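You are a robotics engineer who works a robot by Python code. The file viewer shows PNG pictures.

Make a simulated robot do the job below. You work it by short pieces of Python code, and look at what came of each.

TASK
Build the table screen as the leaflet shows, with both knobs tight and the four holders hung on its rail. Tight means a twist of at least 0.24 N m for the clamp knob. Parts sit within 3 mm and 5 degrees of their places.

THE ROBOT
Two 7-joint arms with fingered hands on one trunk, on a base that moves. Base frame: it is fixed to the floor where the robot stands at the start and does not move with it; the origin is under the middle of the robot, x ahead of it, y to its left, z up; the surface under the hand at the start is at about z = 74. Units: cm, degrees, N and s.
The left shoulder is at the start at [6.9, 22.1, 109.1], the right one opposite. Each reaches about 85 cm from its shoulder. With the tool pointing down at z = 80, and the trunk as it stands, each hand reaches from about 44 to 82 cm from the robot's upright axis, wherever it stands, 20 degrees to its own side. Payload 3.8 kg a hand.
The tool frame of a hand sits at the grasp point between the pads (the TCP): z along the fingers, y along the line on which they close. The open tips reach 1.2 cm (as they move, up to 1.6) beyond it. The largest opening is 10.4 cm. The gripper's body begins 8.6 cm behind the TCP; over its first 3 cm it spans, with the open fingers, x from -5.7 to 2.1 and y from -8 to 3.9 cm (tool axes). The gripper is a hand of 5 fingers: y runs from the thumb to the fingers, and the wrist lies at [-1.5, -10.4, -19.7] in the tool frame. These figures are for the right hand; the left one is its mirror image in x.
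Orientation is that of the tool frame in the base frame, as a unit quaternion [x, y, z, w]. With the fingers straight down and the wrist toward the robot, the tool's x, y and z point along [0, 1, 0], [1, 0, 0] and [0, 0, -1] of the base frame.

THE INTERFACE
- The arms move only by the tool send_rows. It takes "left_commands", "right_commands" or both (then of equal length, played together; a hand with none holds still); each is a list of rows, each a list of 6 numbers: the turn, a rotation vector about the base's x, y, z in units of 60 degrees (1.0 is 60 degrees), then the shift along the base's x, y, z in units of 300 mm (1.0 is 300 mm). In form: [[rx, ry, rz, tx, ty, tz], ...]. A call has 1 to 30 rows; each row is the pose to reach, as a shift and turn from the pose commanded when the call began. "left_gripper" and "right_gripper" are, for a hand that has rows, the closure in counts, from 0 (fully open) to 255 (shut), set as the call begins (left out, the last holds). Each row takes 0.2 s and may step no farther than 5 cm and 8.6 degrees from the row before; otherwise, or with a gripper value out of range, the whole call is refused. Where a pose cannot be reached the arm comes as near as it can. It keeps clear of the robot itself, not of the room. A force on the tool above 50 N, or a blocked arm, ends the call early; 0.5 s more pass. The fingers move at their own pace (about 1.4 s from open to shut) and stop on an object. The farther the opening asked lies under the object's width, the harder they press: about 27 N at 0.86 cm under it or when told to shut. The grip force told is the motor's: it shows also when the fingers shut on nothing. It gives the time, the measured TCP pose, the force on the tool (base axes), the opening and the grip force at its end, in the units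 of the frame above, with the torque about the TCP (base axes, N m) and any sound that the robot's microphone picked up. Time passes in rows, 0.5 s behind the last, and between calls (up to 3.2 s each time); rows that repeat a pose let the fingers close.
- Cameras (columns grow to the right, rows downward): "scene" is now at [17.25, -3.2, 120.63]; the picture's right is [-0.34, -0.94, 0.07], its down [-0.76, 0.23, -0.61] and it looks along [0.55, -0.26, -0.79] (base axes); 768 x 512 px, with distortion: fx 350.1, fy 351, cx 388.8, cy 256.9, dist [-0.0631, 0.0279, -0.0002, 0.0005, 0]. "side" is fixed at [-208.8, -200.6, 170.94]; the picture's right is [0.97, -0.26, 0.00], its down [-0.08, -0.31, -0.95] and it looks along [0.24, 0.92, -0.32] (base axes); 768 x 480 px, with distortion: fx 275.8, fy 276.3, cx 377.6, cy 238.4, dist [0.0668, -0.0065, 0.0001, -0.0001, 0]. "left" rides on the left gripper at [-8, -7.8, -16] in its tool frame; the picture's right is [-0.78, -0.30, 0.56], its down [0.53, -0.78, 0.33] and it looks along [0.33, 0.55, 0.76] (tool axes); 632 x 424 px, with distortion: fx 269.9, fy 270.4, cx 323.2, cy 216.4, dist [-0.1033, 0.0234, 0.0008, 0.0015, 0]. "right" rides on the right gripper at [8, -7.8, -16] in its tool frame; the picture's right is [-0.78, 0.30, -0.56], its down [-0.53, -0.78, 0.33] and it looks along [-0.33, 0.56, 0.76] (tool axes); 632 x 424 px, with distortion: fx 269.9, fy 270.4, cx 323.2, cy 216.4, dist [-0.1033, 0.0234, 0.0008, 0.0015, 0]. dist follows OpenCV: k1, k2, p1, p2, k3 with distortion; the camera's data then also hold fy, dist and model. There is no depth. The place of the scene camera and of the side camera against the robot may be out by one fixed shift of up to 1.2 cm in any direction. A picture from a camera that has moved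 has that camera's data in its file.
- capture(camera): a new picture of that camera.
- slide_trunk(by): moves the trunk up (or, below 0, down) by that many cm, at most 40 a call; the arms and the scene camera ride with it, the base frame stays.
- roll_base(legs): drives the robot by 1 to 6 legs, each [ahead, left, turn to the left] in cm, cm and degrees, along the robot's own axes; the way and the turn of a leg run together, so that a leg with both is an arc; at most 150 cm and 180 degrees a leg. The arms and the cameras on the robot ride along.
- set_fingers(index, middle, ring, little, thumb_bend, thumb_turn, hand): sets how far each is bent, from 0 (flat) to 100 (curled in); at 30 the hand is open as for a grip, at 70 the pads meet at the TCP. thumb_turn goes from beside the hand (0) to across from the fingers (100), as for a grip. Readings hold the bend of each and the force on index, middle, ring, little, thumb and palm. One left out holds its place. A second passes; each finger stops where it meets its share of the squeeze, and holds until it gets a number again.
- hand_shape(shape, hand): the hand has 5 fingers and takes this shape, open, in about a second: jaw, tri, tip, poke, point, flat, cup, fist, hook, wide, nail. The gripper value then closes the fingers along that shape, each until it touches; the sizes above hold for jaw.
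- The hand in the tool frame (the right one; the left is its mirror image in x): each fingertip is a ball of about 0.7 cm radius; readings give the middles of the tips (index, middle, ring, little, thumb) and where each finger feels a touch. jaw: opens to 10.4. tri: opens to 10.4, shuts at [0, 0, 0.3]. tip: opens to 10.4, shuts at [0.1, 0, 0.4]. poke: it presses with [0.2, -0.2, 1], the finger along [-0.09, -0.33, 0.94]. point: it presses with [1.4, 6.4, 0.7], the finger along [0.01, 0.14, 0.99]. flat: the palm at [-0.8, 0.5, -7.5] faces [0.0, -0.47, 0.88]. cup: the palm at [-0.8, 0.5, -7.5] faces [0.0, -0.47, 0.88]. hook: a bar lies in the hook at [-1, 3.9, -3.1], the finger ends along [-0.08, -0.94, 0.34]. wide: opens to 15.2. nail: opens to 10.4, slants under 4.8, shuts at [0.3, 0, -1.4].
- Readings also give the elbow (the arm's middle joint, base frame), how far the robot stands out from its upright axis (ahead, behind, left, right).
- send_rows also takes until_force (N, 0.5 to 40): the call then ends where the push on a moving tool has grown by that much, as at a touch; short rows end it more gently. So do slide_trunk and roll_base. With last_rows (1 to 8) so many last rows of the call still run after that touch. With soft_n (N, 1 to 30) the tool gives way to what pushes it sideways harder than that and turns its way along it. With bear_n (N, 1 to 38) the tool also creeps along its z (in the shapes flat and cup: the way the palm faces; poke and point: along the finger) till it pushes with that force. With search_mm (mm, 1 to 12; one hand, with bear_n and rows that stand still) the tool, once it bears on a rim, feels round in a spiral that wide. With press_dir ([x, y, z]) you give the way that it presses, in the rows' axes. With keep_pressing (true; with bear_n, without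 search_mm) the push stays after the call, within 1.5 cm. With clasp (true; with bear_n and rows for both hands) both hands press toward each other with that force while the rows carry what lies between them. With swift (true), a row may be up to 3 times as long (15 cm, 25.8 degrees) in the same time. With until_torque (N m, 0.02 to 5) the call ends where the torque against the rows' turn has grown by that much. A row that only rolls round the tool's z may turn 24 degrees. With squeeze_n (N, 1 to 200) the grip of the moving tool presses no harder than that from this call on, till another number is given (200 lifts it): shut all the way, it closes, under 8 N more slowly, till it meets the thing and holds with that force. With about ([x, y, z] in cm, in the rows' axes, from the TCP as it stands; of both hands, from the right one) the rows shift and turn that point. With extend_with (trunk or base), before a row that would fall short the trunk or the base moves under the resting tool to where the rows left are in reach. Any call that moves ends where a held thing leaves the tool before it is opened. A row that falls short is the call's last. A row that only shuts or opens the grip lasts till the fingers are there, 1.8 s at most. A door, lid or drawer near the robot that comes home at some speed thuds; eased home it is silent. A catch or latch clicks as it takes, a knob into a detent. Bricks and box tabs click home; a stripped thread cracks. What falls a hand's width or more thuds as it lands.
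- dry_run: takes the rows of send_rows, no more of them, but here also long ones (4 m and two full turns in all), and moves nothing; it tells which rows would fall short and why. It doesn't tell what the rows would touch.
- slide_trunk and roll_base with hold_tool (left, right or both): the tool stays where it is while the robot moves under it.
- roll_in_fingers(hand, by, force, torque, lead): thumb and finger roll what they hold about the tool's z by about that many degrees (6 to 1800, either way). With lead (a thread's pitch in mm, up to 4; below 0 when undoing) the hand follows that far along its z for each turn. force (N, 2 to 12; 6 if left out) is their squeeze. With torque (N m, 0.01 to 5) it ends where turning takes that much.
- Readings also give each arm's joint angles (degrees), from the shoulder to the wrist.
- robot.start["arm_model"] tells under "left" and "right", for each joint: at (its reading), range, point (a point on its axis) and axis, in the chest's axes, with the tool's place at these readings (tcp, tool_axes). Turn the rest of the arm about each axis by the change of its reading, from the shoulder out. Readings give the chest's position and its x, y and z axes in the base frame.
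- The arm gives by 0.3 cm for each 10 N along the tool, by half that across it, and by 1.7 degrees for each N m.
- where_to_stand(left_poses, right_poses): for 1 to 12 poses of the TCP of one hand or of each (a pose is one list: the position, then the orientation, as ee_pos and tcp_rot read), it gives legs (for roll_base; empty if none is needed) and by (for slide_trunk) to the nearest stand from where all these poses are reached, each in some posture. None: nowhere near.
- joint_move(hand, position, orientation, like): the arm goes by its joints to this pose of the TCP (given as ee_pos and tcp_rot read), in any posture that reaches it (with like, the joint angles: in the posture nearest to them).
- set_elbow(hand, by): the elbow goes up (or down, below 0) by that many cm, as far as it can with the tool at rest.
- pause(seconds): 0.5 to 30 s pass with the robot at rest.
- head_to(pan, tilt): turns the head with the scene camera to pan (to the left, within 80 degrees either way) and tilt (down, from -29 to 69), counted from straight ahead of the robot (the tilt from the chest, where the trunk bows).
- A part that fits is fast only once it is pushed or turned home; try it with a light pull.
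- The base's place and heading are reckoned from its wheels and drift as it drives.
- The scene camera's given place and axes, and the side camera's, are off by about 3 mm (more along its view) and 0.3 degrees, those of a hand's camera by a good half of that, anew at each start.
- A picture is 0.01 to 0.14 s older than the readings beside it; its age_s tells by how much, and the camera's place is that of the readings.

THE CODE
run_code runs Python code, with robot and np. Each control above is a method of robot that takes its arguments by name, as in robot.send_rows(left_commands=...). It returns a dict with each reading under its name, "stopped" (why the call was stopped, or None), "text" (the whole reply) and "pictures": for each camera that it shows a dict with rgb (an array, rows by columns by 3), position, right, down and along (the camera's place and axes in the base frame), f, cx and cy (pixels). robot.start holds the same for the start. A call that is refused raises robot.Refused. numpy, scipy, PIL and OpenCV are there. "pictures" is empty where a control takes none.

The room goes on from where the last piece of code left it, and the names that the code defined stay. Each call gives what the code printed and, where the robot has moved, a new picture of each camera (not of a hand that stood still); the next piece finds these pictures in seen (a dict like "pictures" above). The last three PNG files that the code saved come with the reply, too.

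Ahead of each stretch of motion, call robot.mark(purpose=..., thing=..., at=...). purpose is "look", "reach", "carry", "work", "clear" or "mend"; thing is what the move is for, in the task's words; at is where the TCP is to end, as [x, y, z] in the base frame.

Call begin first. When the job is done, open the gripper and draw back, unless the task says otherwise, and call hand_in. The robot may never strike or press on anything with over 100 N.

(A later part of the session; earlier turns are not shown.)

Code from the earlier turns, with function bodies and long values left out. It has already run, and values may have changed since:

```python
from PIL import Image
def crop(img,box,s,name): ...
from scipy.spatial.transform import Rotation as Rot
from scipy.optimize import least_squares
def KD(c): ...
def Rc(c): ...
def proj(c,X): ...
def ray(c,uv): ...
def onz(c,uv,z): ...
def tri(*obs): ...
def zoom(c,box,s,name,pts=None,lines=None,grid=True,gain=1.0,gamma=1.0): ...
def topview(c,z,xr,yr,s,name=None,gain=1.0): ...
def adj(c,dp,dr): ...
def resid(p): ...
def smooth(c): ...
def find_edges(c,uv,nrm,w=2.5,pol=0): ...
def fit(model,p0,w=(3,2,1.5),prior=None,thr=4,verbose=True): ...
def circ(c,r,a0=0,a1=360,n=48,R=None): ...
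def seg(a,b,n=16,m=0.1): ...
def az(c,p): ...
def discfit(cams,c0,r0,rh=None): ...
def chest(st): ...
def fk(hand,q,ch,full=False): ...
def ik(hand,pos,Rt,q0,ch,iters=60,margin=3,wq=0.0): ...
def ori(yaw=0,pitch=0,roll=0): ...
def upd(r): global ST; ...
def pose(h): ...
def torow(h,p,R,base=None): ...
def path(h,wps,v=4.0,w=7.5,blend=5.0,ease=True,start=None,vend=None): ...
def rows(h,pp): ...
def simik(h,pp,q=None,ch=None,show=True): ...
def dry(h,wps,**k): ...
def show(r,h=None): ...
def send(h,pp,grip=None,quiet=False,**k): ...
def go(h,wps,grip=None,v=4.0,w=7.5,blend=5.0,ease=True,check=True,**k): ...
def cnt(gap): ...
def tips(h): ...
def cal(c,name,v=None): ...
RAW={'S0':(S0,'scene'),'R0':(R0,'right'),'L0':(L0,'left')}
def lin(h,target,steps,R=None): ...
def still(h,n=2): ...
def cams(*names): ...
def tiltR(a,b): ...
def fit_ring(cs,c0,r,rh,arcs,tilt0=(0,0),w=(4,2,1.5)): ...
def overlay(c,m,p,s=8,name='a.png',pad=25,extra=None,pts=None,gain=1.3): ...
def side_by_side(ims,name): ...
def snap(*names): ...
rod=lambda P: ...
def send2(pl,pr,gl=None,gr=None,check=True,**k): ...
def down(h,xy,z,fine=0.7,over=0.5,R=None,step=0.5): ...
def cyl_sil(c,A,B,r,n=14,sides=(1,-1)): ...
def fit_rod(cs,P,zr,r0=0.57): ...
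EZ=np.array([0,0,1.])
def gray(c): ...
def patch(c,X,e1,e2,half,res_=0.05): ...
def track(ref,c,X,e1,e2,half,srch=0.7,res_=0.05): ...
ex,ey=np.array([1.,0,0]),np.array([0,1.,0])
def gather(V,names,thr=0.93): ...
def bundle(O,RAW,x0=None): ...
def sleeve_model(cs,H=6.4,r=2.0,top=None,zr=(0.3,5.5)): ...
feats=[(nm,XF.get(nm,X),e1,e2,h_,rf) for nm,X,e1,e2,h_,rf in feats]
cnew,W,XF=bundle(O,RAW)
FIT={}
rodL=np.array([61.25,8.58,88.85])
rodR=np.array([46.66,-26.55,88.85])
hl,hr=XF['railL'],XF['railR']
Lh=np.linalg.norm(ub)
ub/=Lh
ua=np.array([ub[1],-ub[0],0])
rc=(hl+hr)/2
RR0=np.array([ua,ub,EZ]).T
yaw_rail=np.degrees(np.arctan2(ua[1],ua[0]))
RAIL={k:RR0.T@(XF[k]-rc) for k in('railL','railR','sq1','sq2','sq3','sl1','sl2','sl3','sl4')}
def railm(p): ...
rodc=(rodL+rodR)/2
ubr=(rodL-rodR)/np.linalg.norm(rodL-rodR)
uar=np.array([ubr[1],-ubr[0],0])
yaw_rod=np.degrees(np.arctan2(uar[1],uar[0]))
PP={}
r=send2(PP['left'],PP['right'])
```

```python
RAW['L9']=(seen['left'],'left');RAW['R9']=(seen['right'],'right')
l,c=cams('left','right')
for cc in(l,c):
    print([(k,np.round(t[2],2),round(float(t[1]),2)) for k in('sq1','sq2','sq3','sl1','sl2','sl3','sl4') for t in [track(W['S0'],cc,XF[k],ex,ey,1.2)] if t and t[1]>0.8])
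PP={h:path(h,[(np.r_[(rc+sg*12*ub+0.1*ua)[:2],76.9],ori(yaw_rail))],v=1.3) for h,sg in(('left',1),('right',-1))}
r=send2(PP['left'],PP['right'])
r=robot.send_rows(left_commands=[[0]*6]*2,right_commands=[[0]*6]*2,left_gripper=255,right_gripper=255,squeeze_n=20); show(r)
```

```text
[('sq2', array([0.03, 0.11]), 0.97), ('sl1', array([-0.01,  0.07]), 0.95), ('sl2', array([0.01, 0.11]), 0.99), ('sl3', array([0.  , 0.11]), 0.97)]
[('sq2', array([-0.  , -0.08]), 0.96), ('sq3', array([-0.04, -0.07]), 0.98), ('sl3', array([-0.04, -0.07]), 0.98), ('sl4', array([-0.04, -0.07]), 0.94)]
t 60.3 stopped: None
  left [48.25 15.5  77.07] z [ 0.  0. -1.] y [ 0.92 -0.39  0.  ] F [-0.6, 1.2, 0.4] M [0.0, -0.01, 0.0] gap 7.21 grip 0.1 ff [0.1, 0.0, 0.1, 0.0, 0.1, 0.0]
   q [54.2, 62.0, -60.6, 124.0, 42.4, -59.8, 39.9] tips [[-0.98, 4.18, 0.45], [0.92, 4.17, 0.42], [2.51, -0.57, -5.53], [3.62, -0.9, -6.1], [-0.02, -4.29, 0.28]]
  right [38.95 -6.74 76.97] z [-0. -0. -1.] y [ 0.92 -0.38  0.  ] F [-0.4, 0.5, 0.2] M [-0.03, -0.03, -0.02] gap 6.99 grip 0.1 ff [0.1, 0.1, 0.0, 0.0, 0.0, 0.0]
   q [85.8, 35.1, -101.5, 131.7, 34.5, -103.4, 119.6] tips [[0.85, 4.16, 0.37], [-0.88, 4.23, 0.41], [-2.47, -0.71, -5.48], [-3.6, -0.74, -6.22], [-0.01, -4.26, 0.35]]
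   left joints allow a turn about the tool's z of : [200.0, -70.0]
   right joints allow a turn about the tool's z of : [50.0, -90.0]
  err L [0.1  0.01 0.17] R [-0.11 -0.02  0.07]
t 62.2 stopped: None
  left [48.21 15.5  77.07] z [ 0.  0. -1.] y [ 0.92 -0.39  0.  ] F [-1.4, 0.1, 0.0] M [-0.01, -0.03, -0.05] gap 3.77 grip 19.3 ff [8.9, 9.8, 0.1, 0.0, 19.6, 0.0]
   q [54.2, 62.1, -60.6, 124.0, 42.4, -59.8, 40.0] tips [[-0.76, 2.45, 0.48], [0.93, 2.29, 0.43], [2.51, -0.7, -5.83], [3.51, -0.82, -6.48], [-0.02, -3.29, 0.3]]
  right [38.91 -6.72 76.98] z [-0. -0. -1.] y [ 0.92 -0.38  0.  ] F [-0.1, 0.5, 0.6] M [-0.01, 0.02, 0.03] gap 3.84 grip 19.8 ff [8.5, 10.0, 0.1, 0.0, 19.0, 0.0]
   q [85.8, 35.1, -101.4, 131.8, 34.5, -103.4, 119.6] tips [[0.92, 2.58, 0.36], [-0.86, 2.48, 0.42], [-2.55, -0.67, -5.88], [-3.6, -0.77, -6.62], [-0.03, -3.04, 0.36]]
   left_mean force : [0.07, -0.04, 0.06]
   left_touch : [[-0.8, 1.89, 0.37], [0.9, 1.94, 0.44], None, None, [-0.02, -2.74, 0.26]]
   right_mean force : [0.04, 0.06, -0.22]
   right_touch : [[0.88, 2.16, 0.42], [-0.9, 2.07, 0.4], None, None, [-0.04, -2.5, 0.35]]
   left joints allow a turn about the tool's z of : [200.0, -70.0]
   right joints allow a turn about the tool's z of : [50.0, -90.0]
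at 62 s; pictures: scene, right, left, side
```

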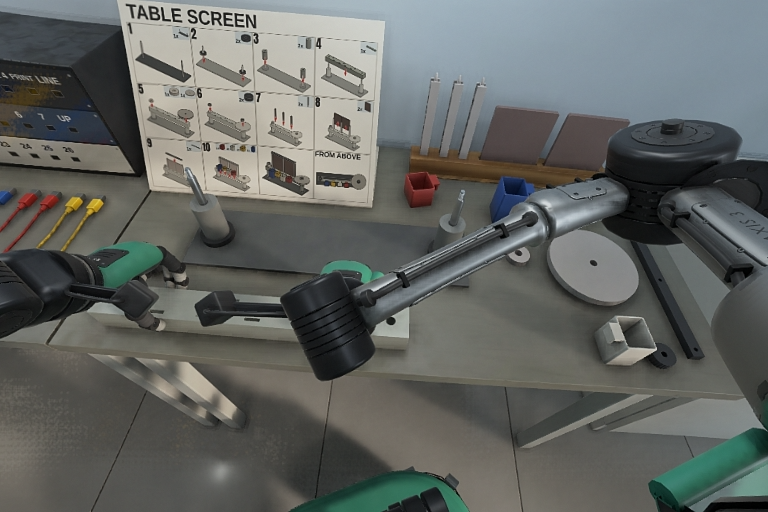

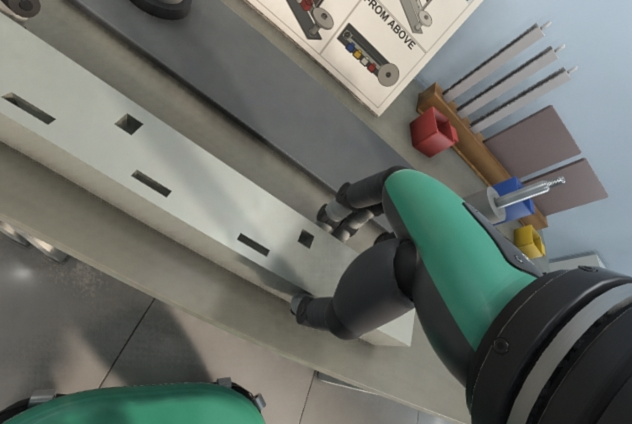

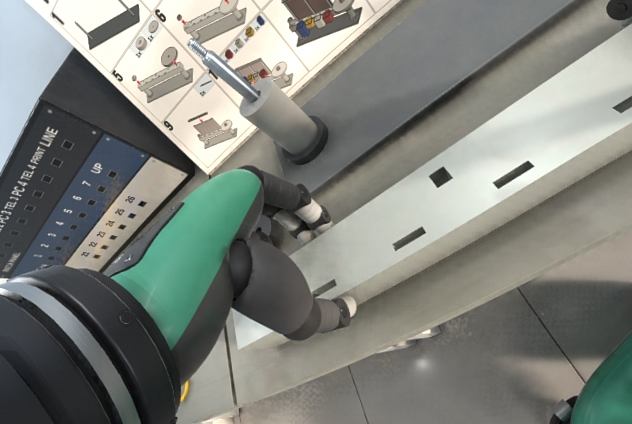

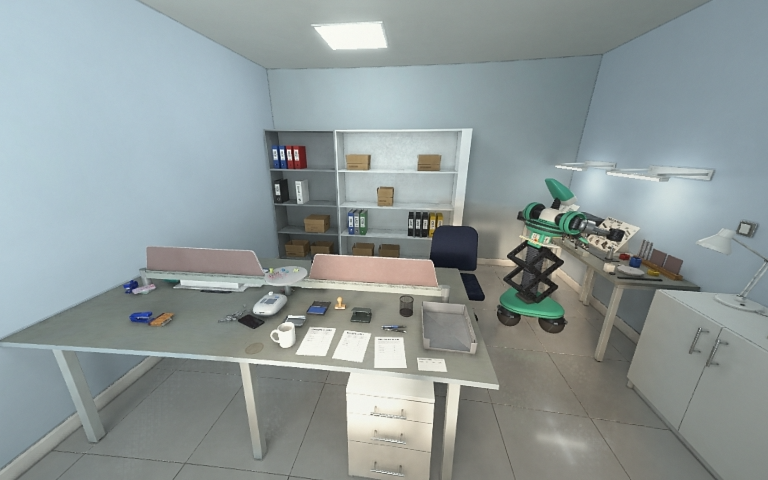

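```python
RAW['L10']=(seen['left'],'left');RAW['R10']=(seen['right'],'right')
def localize(c,name,refs=('S4','S0'),use=lambda k:k.startswith('lf'),verbose=True,extra=()):
    X=[];U=[]
    for nm,X0,e1,e2,half,rf in list(feats)+list(extra):
        if not use(nm): continue
        X0=XF.get(nm,X0); t=track(W[rf],c,X0,e1,e2,half)
        if t and t[1]>0.93: X.append(X0);U.append(t[0])
    if len(X)<3:
        print('localize',name,'only',len(X)); return c
    X=np.array(X);U=np.array(U); M=Rc(c).T
    f=lambda x:np.r_[((proj(adj(c,M@x[:3],M@x[3:]),X)-U)/0.2).ravel(),x/np.array([.07,.07,.07,.08,.08,.08])]
    x=least_squares(f,np.zeros(6),loss='soft_l1').x; c2=adj(c,M@x[:3],M@x[3:])
    if verbose: print('localize',name,len(X),M@x[:3],M@x[3:],'px',np.median(np.linalg.norm(proj(c2,X)-U,axis=1)).round(2))
    return c2
l,c,s=[localize(x,n) for x,n in zip(cams('left','right','scene'),'lrs')]
fit_rod([l,s],rodL,[(82.5,86.5),(83,86.5)]);fit_rod([c,s],rodR,[(82.5,86.5),(83,86.5)])
print(fit(lambda p:[(cc,circ(p[:3],2.0,az(cc,p)-80,az(cc,p)+80)) for cc in(l,s)],[rodL[0],rodL[1],81.8]))
robot.mark(purpose='carry',thing='rail onto the rods',at=[58.5,2.1,84.8])
dR=Rot.from_euler('z',yaw_rod-yaw_rail,degrees=True).as_matrix(); PP={}
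for h in('left','right'):
    p0,R0_=pose(h); e=np.r_[(rodc+dR@(p0-rc))[:2],p0[2]+15.85]
    PP[h]=path(h,[(p0+[0,0,2.5],None),(p0+7*ua-4*ub+[0,0,17.5],None),(e+[0,0,2.6],dR@R0_),(e,None)],v=2.4,blend=3); print(len(PP[h])); simik(h,PP[h])
r=send2(PP['left'],PP['right'])
```

```text
localize l 17 [-0.01 -0.01  0.04] [ 0.01 -0.04  0.  ] px 0.17
localize r 5 [-0.01 -0.05  0.05] [-0.03 -0.02 -0.03] px 0.12
localize s 89 [ 0.02 -0.01  0.01] [-0.    0.01  0.  ] px 0.05
fit [61.55  8.64  0.51] n 79 med 0.49
fit [ 46.6  -26.56   0.6 ] n 77 med 0.07
fit [61.89  8.64 81.78] n 47 med 0.16
[61.89  8.64 81.78]
15
left q [ 82.  28. -60.  98.  52. -82.  36.] elbow [ 33.  33. 101.] err 0.0 0.0 worst 0.02
15
right q [100.  61. -81. 128.  56. -95.  86.] elbow [ 24. -46. 109.] err 0.01 0.0 worst 0.02
t 66.5 stopped: None
  left [58.72  2.39 92.99] z [ 0.  0. -1.] y [ 0.92 -0.39  0.  ] F [-0.6, -3.2, -3.4] M [0.02, -0.01, -0.01] gap 3.48 grip 20.2 ff [10.0, 10.6, 0.0, 0.0, 20.2, 0.1]
   q [81.5, 28.0, -59.6, 97.9, 51.3, -82.3, 36.3] tips [[-0.89, 2.29, 0.4], [0.93, 2.29, 0.43], [2.5, -0.5, -6.39], [3.73, -0.63, -7.05], [-0.02, -3.29, 0.3]]
  right [ 49.52 -19.94  92.65] z [-0. -0. -1.] y [ 0.92 -0.38 -0.  ] F [0.2, 2.1, -2.9] M [0.02, 0.02, 0.05] gap 3.65 grip 20.0 ff [9.4, 10.1, 0.0, 0.0, 19.9, 0.0]
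   q [98.7, 60.4, -80.8, 127.4, 55.6, -94.8, 85.9] tips [[0.92, 2.58, 0.36], [-0.86, 2.48, 0.42], [-2.47, -0.5, -6.49], [-3.66, -0.65, -7.07], [0.06, -3.08, 0.31]]
   left_touch : [[-0.87, 1.86, 0.45], [0.91, 1.93, 0.31], None, None, [-0.01, -2.64, 0.33]]
   right_touch : [[0.89, 2.1, 0.41], [-0.84, 2.12, 0.44], None, None, [0.11, -2.55, 0.28]]
   left joints allow a turn about the tool's z of : [110.0, -130.0]
   right joints allow a turn about the tool's z of : [110.0, -240.0]
  err L [0.01 0.32 0.07] R [ 0.23  0.16 -0.18]
at 66 s; pictures: scene, right, left, side
```

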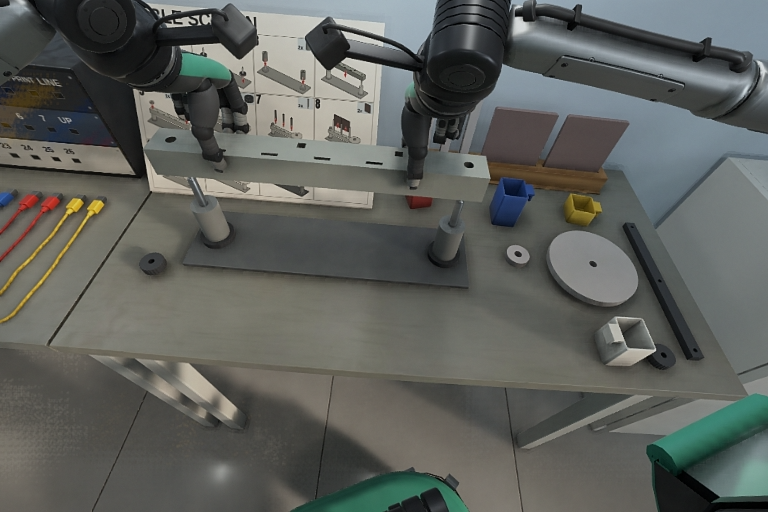

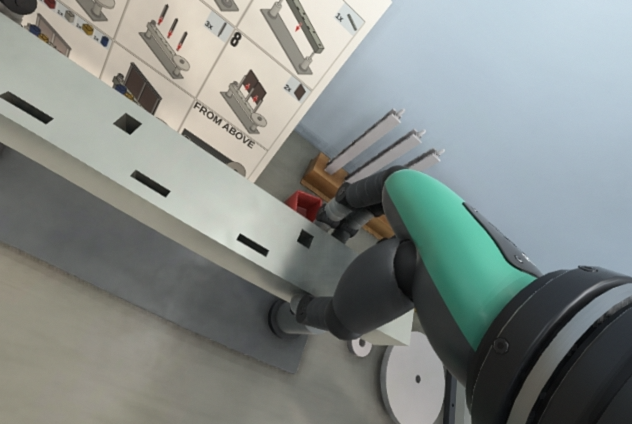

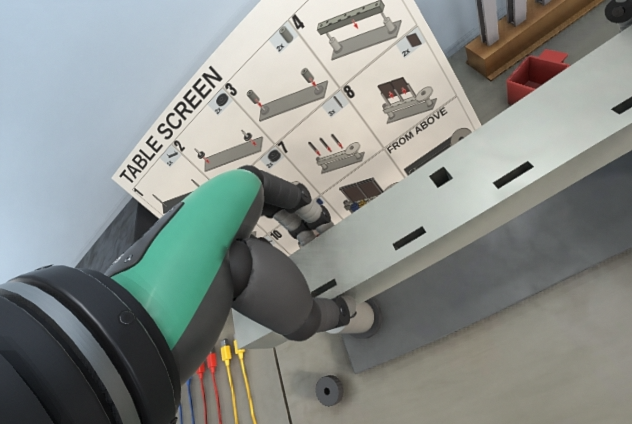

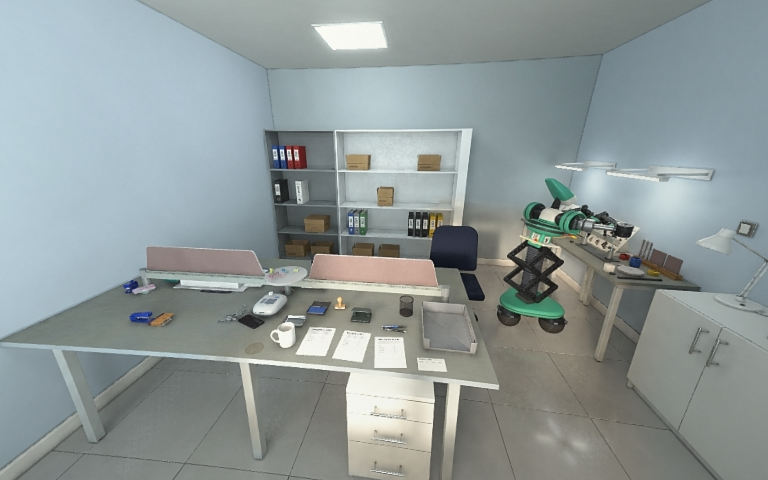

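```python
RAW['L11']=(seen['left'],'left');RAW['R11']=(seen['right'],'right');RAW['S11']=(seen['scene'],'scene')
l,c,s=[localize(x,n) for x,n in zip(cams('left','right','scene'),'lrs')]
def rect(ctr,da,db,n=6): 
    a,b=ctr[0],ctr[1]; Q=[(a-da,b-db,0),(a+da,b-db,0),(a+da,b+db,0),(a-da,b+db,0)]
    return [seg(Q[i],Q[(i+1)%4],n,0.22) for i in range(4)]
RAILF={k:np.array([v[0],v[1],0]) for k,v in RAIL.items()}
def rail_model(vis,R0_,dims=(0.55,0.25,1.05)):
    """vis: list of (cam, list of feature names / ('front',b0,b1) / ('bottom',..)/('back',..))"""
    def m(p):
        R=Rot.from_rotvec(np.radians(p[3:6])).as_matrix()@R0_; T=lambda Q:p[:3]+np.array(Q)@R.T; L=[]
        d=p[6:9] if len(p)>6 else dims
        for cc,fs in vis:
            for f in fs:
                if isinstance(f,tuple):
                    a,z={'front':(-2.3,0),'back':(2.3,0),'bottom':(-2.3,-3.96)}[f[0]]; L.append((cc,T(seg([a,f[1],z],[a,f[2],z],20,0))))
                elif f.startswith('rail'): L.append((cc,T(circ(RAILF[f],0.64,n=20))))
                elif f.startswith('sq'): L+=[(cc,T(e)) for e in rect(RAILF[f],d[0],d[0])]
                else: L+=[(cc,T(e)) for e in rect(RAILF[f],d[1],d[2])]
        return L
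    return m
vis=[(l,['sq2','sl2','sl3',('front',-5,10),('back',-5,8),('bottom',-5,8)]),(c,['sq2','sq3','sl2','sl3','sl4',('front',-9,5),('back',-8,5),('bottom',-9,4)]),(s,['railL','railR','sq2',('bottom',-20,20),('back',-8,7)])]
m=rail_model(vis,dR@RR0); q=fit(m,[rodc[0]+0.1,rodc[1]+0.2,93.75,0,0,0,0.55,0.25,1.05],w=(5,3,1.5))
Rr=Rot.from_rotvec(np.radians(q[3:6])).as_matrix()@dR@RR0
bl_,br_=[q[:3]+Rr@(RAILF[k]+[0,0,-3.96]) for k in('railL','railR')]; print(bl_,br_,bl_-rodL,br_-rodR)
overlay(l,m,q,3,'a.png');overlay(c,m,q,3,'b.png')
# plate check
A=topview(W['S0'],74.5,(36,72),(-36,20),20);B=topview(s,74.5,(36,72),(-36,20),20)
A=np.array(A).mean(-1);B=np.array(B).mean(-1); Image.fromarray(np.clip(np.dstack([A,B*A.mean()/B.mean(),B*A.mean()/B.mean()])*2.5-120,0,255).astype(np.uint8)).save('c.png')
```

```text
localize l 42 [-0.   -0.05 -0.1 ] [ 0.04  0.09 -0.04] px 0.09
localize r 16 [-0.02  0.1  -0.11] [0.09 0.04 0.02] px 0.1
localize s 19 [-0.01 -0.    0.01] [-0.01 -0.   -0.  ] px 0.06
fit [53.95 -8.77 93.62  0.07 -0.68  0.35  0.51  0.23  1.03] n 411 med 0.27
[61.19  8.87 89.76] [ 46.8  -26.4   89.55] [-0.06  0.29  0.91] [0.14 0.15 0.7 ]
at 66 s; pictures: a.png, b.png, c.png
```

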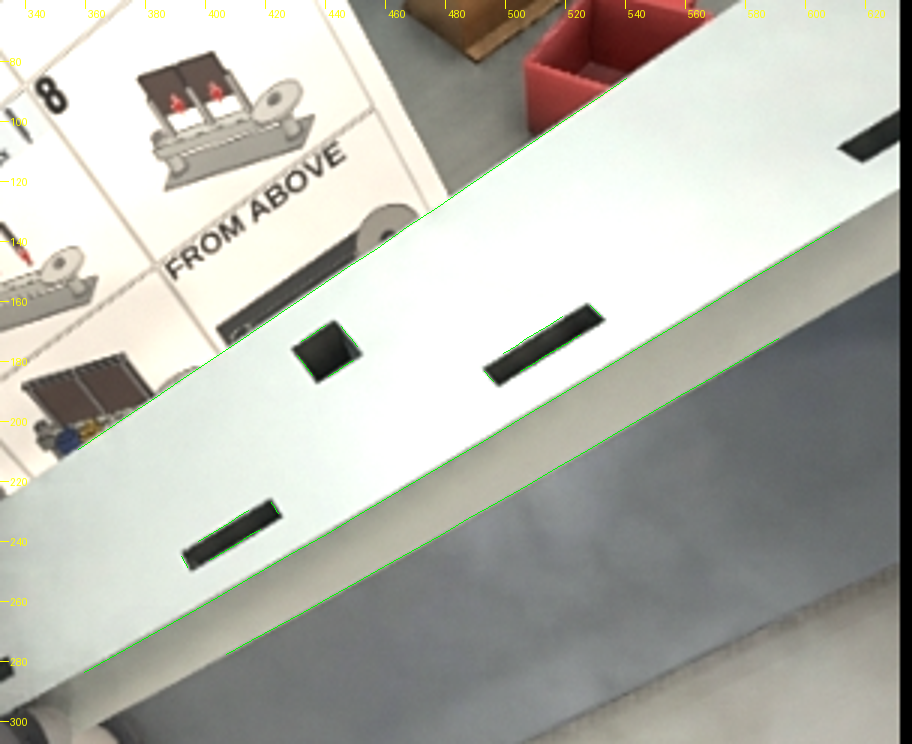

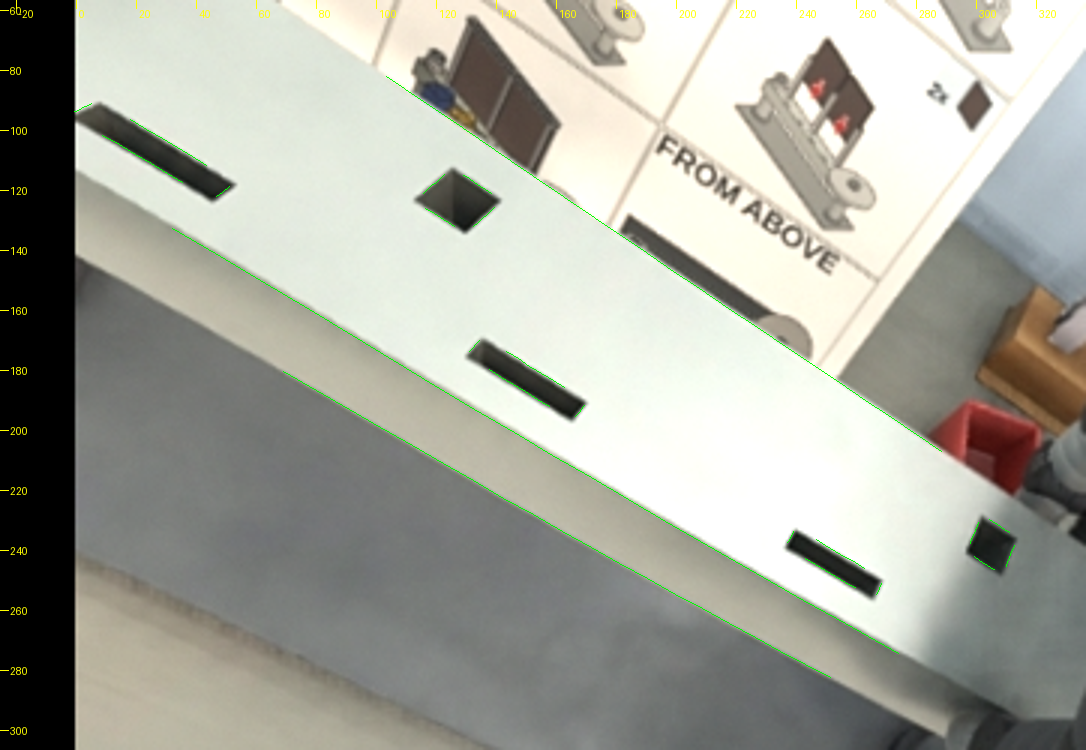

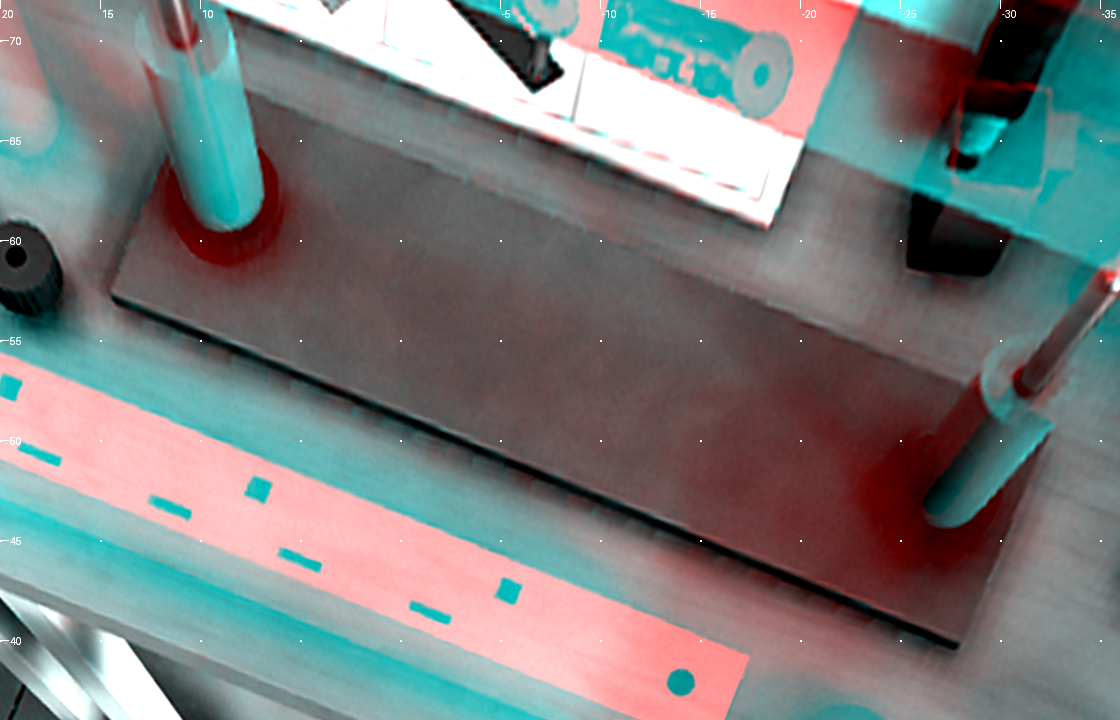

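```python
PP={}
for h,d in(('left',[0.03,-0.22,-0.1]),('right',[-0.08,-0.13,0.1])):
    p0,R0_=pose(h); d=np.array(d)
    dz=np.r_[0.05,0.25,0.55,np.arange(0.9,2.9,0.35),np.arange(3.1,7.3,0.5),7.4,7.6,7.75,7.9,8.02,8.14,8.26,8.38]
    PP[h]=[(p0+d*min(1,(i+1)/2)-[0,0,z],R0_) for i,z in enumerate(dz)]
print(len(dz)); r=send2(PP['left'],PP['right'],until_force=6)
```

```text
26
t 71.2 stopped: stopped in row 21 (right hand): the force on the tool changed by as much as was asked; the commanded pose now lies on the row's line, as far along as the tool got
  left [58.6   2.04 85.74] z [ 0. -0. -1.] y [ 0.92 -0.39  0.  ] F [0.6, -0.6, -1.5] M [0.0, -0.02, 0.0] gap 3.52 grip 20.2 ff [10.2, 11.1, 0.0, 0.1, 20.6, 0.1]
   q [75.1, 29.0, -63.8, 97.8, 45.5, -75.0, 38.0] tips [[-0.89, 2.29, 0.4], [0.93, 2.29, 0.43], [2.5, -0.5, -6.39], [3.73, -0.63, -7.05], [-0.02, -3.29, 0.3]]
  right [ 49.34 -20.31  85.79] z [-0. -0. -1.] y [ 0.92 -0.39  0.  ] F [0.1, 2.1, -0.2] M [-0.02, -0.05, 0.09] gap 3.55 grip 19.9 ff [8.8, 10.7, 0.0, 0.0, 20.2, 0.1]
   q [92.2, 61.3, -87.0, 127.6, 46.0, -88.4, 90.0] tips [[0.77, 2.5, 0.4], [-0.93, 2.57, 0.53], [-2.47, -0.5, -6.49], [-3.66, -0.65, -7.07], [0.02, -2.97, 0.27]]
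   left_touch : [[-0.89, 1.9, 0.42], [0.93, 1.84, 0.43], None, None, [0.02, -2.71, 0.25]]
   right_touch : [[0.77, 2.11, 0.47], [-0.81, 2.12, 0.51], None, None, [-0.02, -2.45, 0.28]]
   left joints allow a turn about the tool's z of : [110.0, -130.0]
   right joints allow a turn about the tool's z of : [90.0, -240.0]
   stopped in row 21 (right hand) : the force on the tool changed by as much as was asked; the commanded pose now lies on the row's line, as far along as the tool got
  err L [-0.15 -0.13  1.23] R [-0.1  -0.24  1.42]
at 71 s; pictures: scene, right, left, side
```

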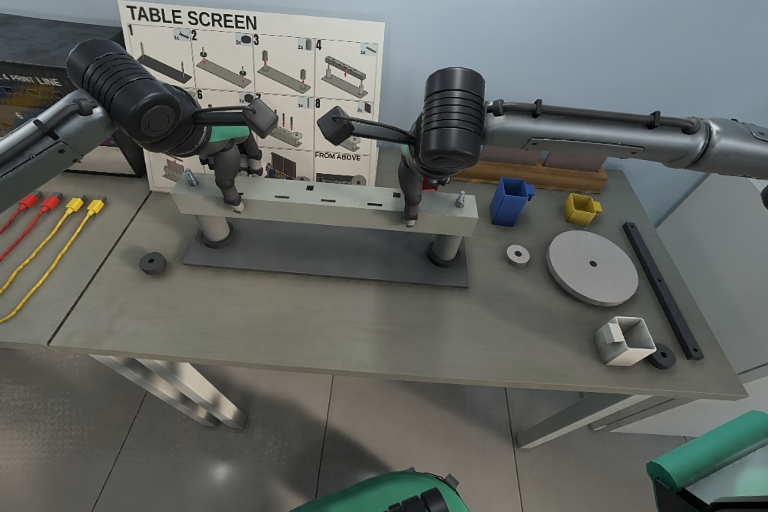

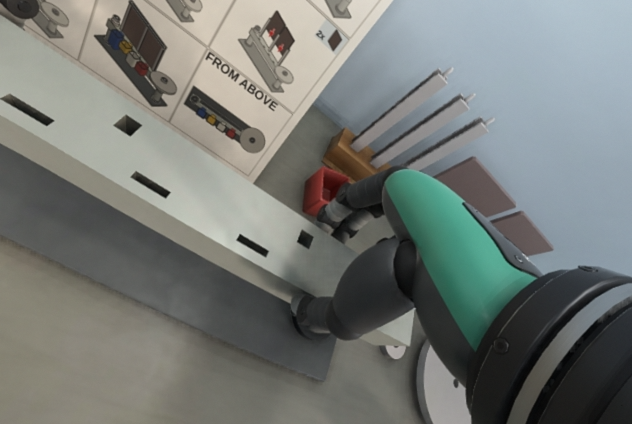

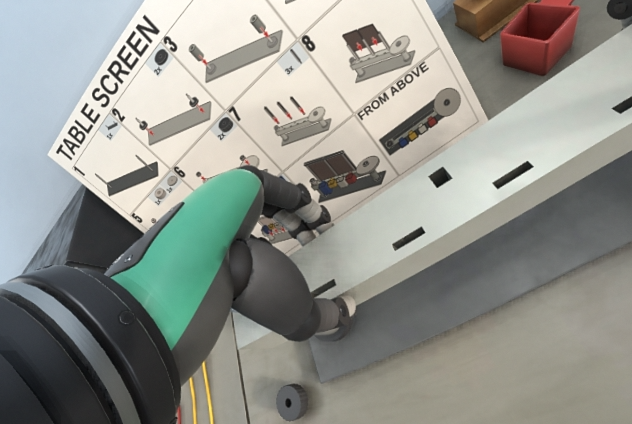

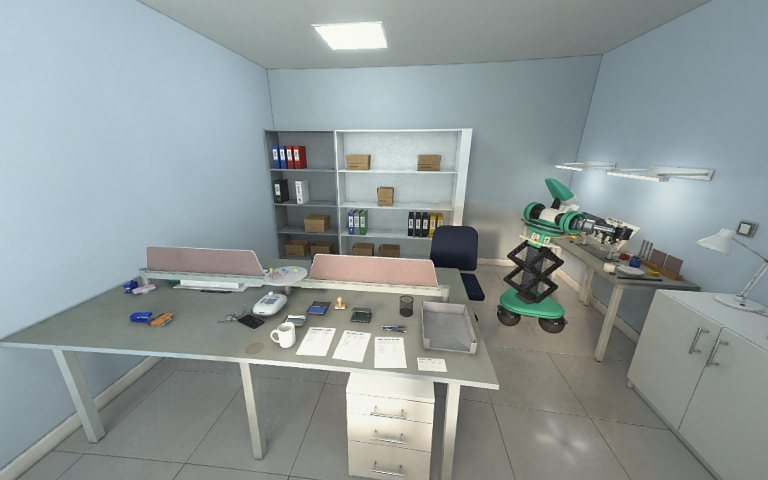

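```python
l,c,s=[localize(x,n) for x,n in zip(cams('left','right','scene'),'lrs')]
vis=[(l,['sq2','sl2','sl3',('front',-5,10),('back',-5,8),('bottom',-5,8)]),(c,['sq2','sq3','sl2','sl3','sl4',('front',-9,5),('back',-8,5),('bottom',-9,4)]),(s,['sq2',('bottom',-20,20),('back',-8,7)])]
m=rail_model(vis,dR@RR0,(0.51,0.23,1.03)); q=fit(m,[rodc[0],rodc[1],86.6,0,0,0],w=(5,3,1.5))
s9=cal(RAW['S11'][0],'scene')
for cc in (cal(*RAW['R10']),cal(*RAW['L10'])): pass
l10,c10=cal(*RAW['L10']),cal(*RAW['R10'])
side_by_side([zoom(l10,(170,20,350,180),4,None,lines=[proj(l10,circ([*rodL[:2],z],rr)) for z,rr in((81.8,2),(75.35,2),(75.35,2.7),(88.85,.3),(87.3,.59))]),zoom(c10,(440,150,590,250),5,None,lines=[proj(c10,circ([*rodR[:2],z],rr)) for z,rr in((81.8,2),(75.35,2),(88.85,.3),(87.3,.59))])],'a.png')
side_by_side([zoom(s,(160,155,250,255),8,None,gain=1.3),zoom(s,(410,175,500,275),8,None,gain=1.3)],'b.png')
```

```text
localize l 50 [ 0.05  0.05 -0.  ] [ 0.07 -0.04 -0.02] px 0.1
localize r 16 [0.09 0.14 0.01] [-0.03  0.01  0.1 ] px 0.16
localize s 40 [ 0.01 -0.01  0.  ] [0.   0.01 0.  ] px 0.07
fit [53.84 -9.06 86.47 -0.14 -0.3   0.31] n 373 med 0.27
at 71 s; pictures: a.png, b.png
```

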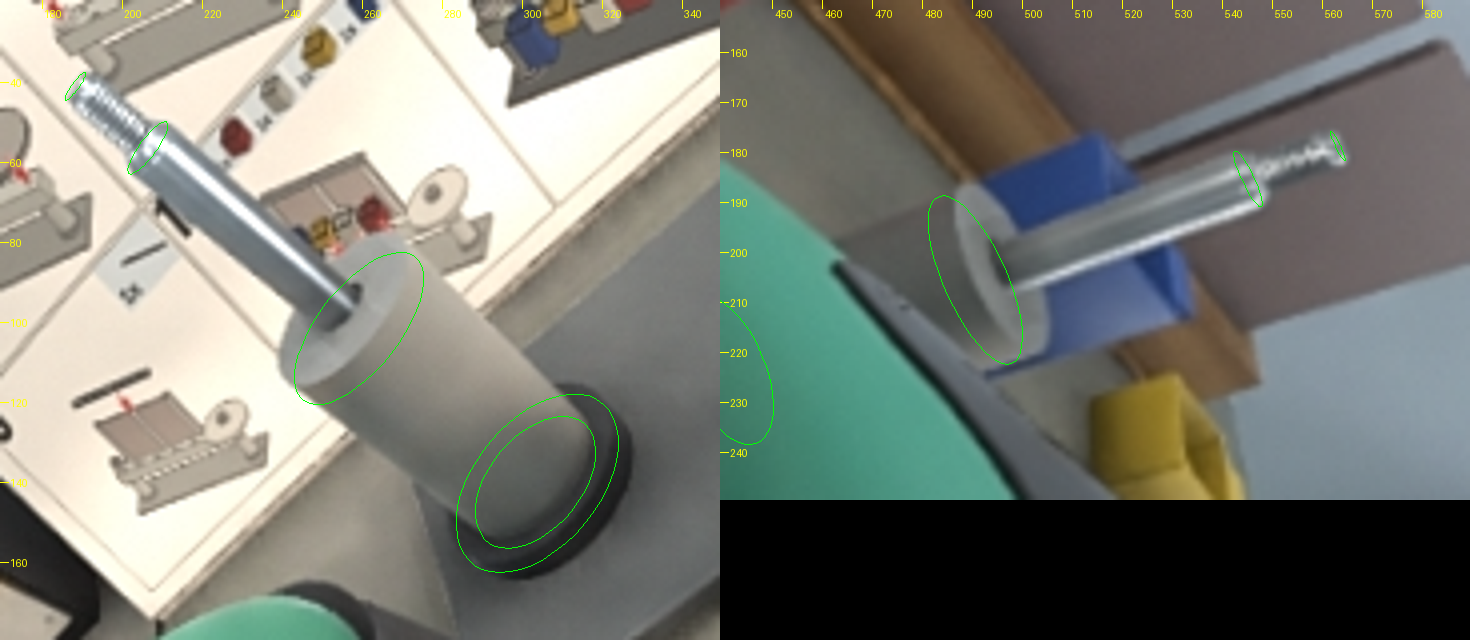

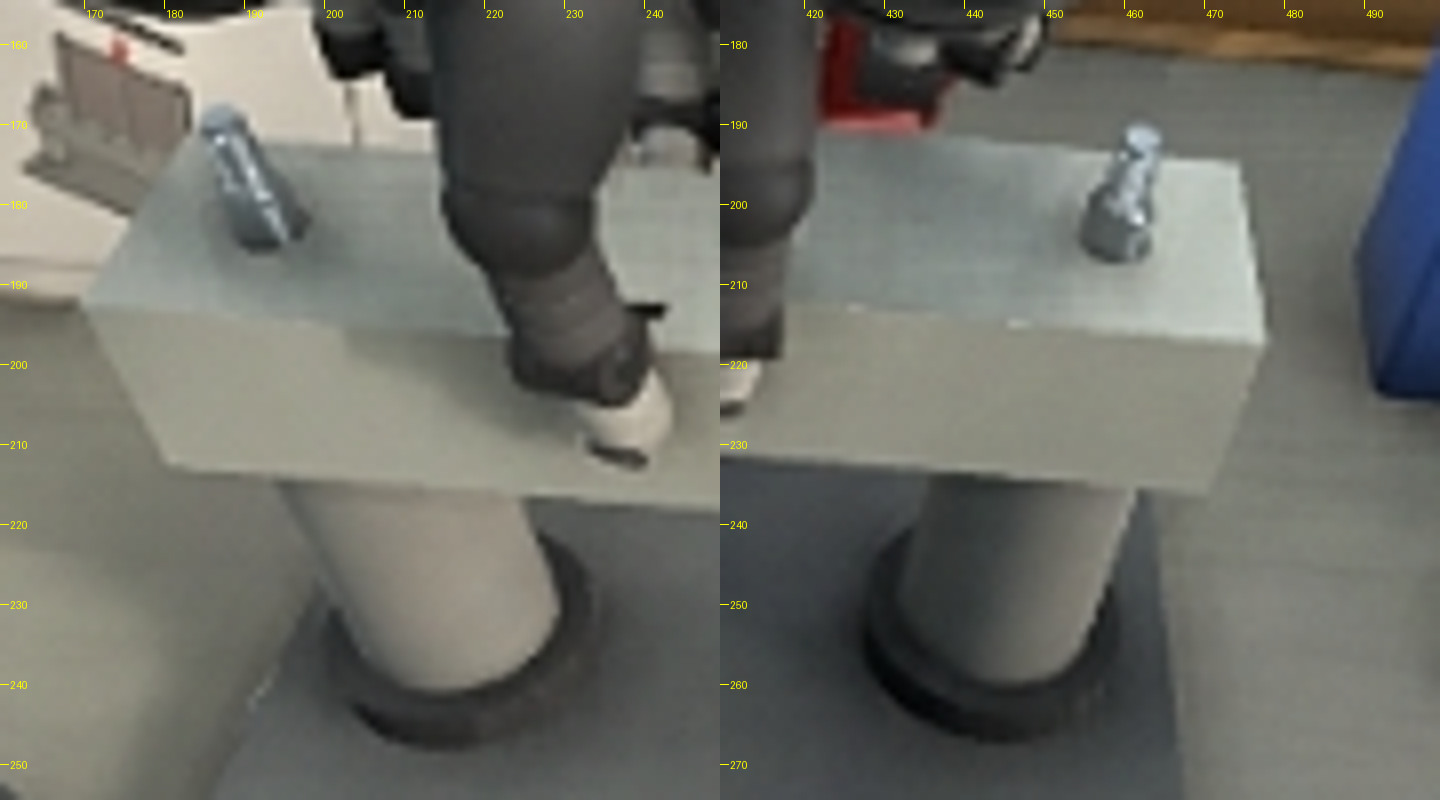

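```python
robot.mark(purpose='clear',thing='rail',at=[58.6,2.0,91])
r=robot.send_rows(left_commands=[[0]*6],right_commands=[[0]*6],left_gripper=cnt(6.4),right_gripper=cnt(6.4)); show(r)
washer=np.array([42.94,-39.17,75.15]); knobL=np.array([58.1,18.65,75.7])
robot.mark(purpose='reach',thing='small ring',at=[42.9,-39.2,75.2])
p0,_=pose('left'); pl=path('left',[(p0+[0,0,7.5],None),([knobL[0]-1,knobL[1]+1,93],None),([knobL[0],knobL[1],84],None)],v=2.8,blend=4)
p0,_=pose('right'); pr=path('right',[(p0+[0,0,7.5],None),([washer[0],washer[1],93],ori(-12)),([washer[0],washer[1],77.8],None)],v=3.4,blend=4)
print(len(pl),len(pr)); r=send2(pl,pr)
```

```text
t 72.9 stopped: None
  left [58.62  2.05 85.69] z [ 0.  0. -1.] y [ 0.92 -0.38  0.  ] F [-0.2, -0.2, 0.4] M [0.01, -0.01, -0.02] gap 6.51 grip 0.0 ff [0.0, 0.0, 0.0, 0.0, 0.0, 0.1]
   q [75.1, 28.9, -63.8, 97.7, 45.5, -75.0, 37.9] tips [[-0.94, 3.72, 0.39], [0.91, 3.92, 0.4], [2.5, -0.68, -5.62], [3.66, -0.81, -6.21], [-0.03, -4.01, 0.29]]
  right [ 49.35 -20.28  85.77] z [-0. -0. -1.] y [ 0.92 -0.39 -0.  ] F [-0.5, 0.1, 0.1] M [0.01, 0.01, 0.02] gap 6.48 grip 0.1 ff [0.1, 0.0, 0.1, 0.0, 0.0, 0.0]
   q [92.2, 61.4, -87.0, 127.5, 46.0, -88.3, 90.0] tips [[0.88, 3.82, 0.41], [-0.93, 3.87, 0.45], [-2.44, -0.56, -5.75], [-3.6, -0.8, -6.28], [-0.05, -4.04, 0.34]]
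   left_mean force : [0.15, -0.08, 0.02]
   right_mean force : [0.16, 0.58, 0.1]
   left joints allow a turn about the tool's z of : [110.0, -130.0]
   right joints allow a turn about the tool's z of : [90.0, -240.0]
14 14
t 76.2 stopped: None
  left [57.93 18.64 83.97] z [ 0.  0. -1.] y [ 0.92 -0.38  0.  ] F [0.2, 0.3, 0.7] M [0.0, -0.03, 0.0] gap 6.5 grip 0.2 ff [0.1, 0.0, 0.0, 0.0, 0.0, 0.1]
   q [65.0, 53.6, -54.2, 105.1, 57.5, -65.1, 22.4] tips [[-0.94, 3.72, 0.39], [0.91, 3.92, 0.4], [2.5, -0.68, -5.62], [3.66, -0.81, -6.21], [-0.03, -4.01, 0.29]]
  right [ 42.74 -39.24  77.67] z [ 0.  0. -1.] y [ 0.98 -0.21  0.  ] F [-0.4, 0.1, 0.0] M [0.02, 0.01, -0.02] gap 6.46 grip 0.0 ff [0.0, 0.0, 0.1, 0.0, 0.0, 0.0]
   q [83.6, 100.1, -96.5, 128.2, 42.1, -45.7, 62.0] tips [[0.88, 3.82, 0.41], [-0.93, 3.87, 0.45], [-2.44, -0.65, -5.46], [-3.61, -0.82, -6.18], [-0.05, -4.04, 0.34]]
   left joints allow a turn about the tool's z of : [160.0, -160.0]
   right joints allow a turn about the tool's z of : [120.0, -210.0]
  err L [-0.17 -0.01 -0.03] R [-0.2  -0.07 -0.13]
at 76 s; pictures: scene, right, left, side
```

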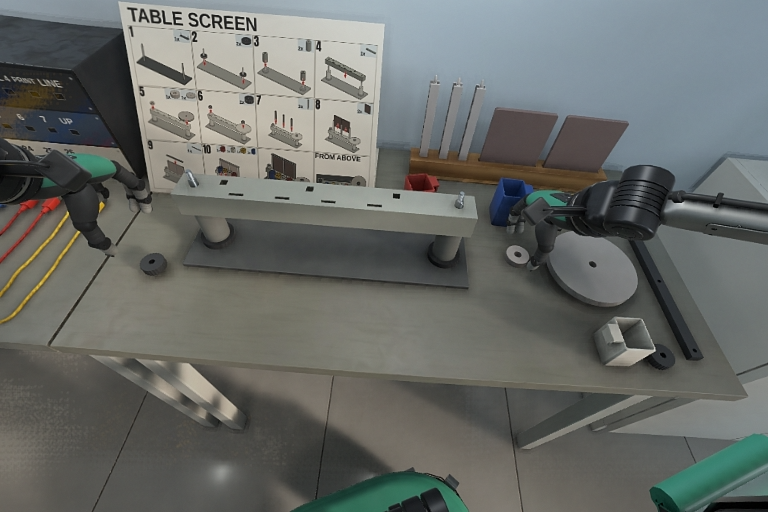

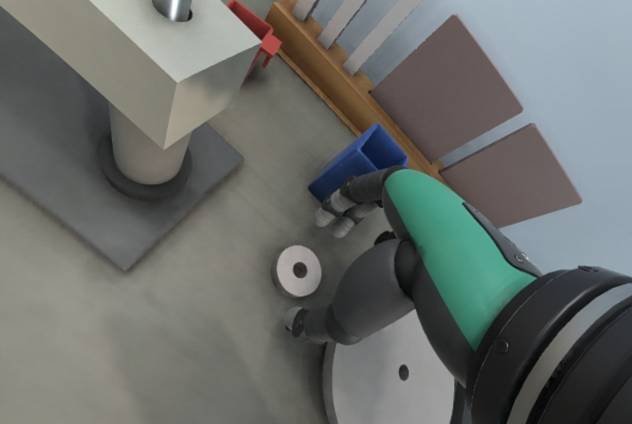

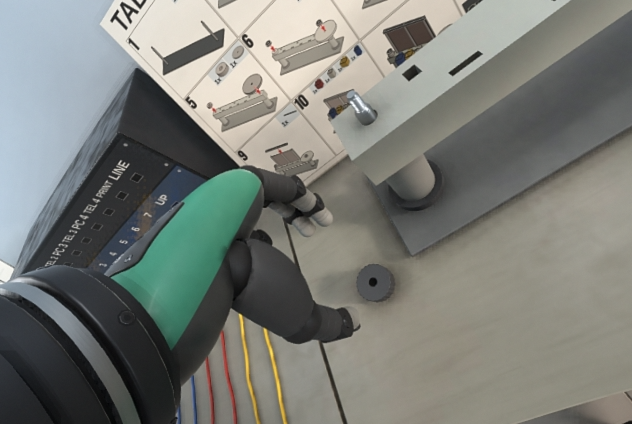

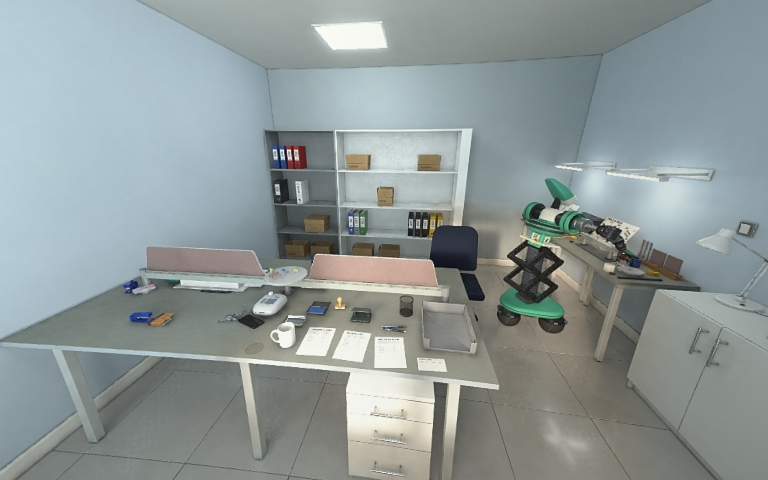

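```python
RAW['L12']=(seen['left'],'left');RAW['R12']=(seen['right'],'right');RAW['S12']=(seen['scene'],'scene')
l,c,s=cams('left','right','scene'); l=localize(l,'l'); s=localize(s,'s'); W['L12'],W['R12'],W['S12']=l,c,s
def disc_model(cs,hole=True,far=(100,260),bottom=True):
    def m(p):   # x,y,ztop,r,rh,h
        L=[]
        for cc in cs:
            a=az(cc,p); L.append((cc,circ(p[:3],p[3],a+far[0],a+far[1],30)))
            if hole: L.append((cc,circ(p[:3],p[4],0,360,24)))
            if bottom: L.append((cc,circ(p[:3]-np.array([0,0,p[5]]),p[3],a-60,a+60,20)))
        return L
    return m
m=disc_model([c,W['R0'],W['L4'],W['S0']]); wq=fit(m,list(washer)+[2.0,0.62,1.2]); i1=overlay(c,m,wq,7,None)
m=disc_model([l,W['L6'],W['L7'],W['L11'] if 'L11' in W else cal(*RAW['L11']),W['S0']]); kq=fit(m,list(knobL)+[1.8,0.42,1.7]); i2=overlay(l,m,kq,7,None)
side_by_side([i1,i2],'a.png')
def tm(p):
    L=[(W['S0'],circ(p[:3],p[3],n=90)),(W['S0'],circ(p[:3],0.63,n=20)),(W['R0'],circ(p[:3],p[3],20,230,n=60)),(c,circ(p[:3],0.63,n=20)),(W['R8'],circ(p[:3],0.63,n=20)),(W['R8'],circ(p[:3],p[3],-30,120,n=40)),(W['L4'],circ(p[:3],p[3],40,170,n=40))]
    L+=[(W['L4'],circ(p[:3]-np.array([0,0,p[4]]),p[3],70,160,n=30)),(W['S0'],circ(p[:3]-np.array([0,0,p[4]]),p[3],60,170,n=30))]
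    return L
tq=fit(tm,list(XF['tray'])+[7.5,1.2])
zoom(c,(300,290,480,424),6,'b.png',gain=1.4,lines=[proj(c,circ(tq[:3],tq[3],n=90)),proj(c,circ(tq[:3]-[0,0,1.2],tq[3],n=90))])
```

```text
localize l 22 [-0.05 -0.01 -0.06] [0.02 0.08 0.04] px 0.11
localize s 76 [ 0.03 -0.04 -0.02] [0.01 0.02 0.01] px 0.08
fit [ 43.   -39.19  75.12   1.99   0.63   1.28] n 266 med 0.12
fit [58.09 18.65 75.73  1.77  0.43  1.23] n 358 med 0.26
fit [ 36.63 -49.88  76.36   7.5    1.19] n 341 med 0.12
at 76 s; pictures: a.png, b.png
```

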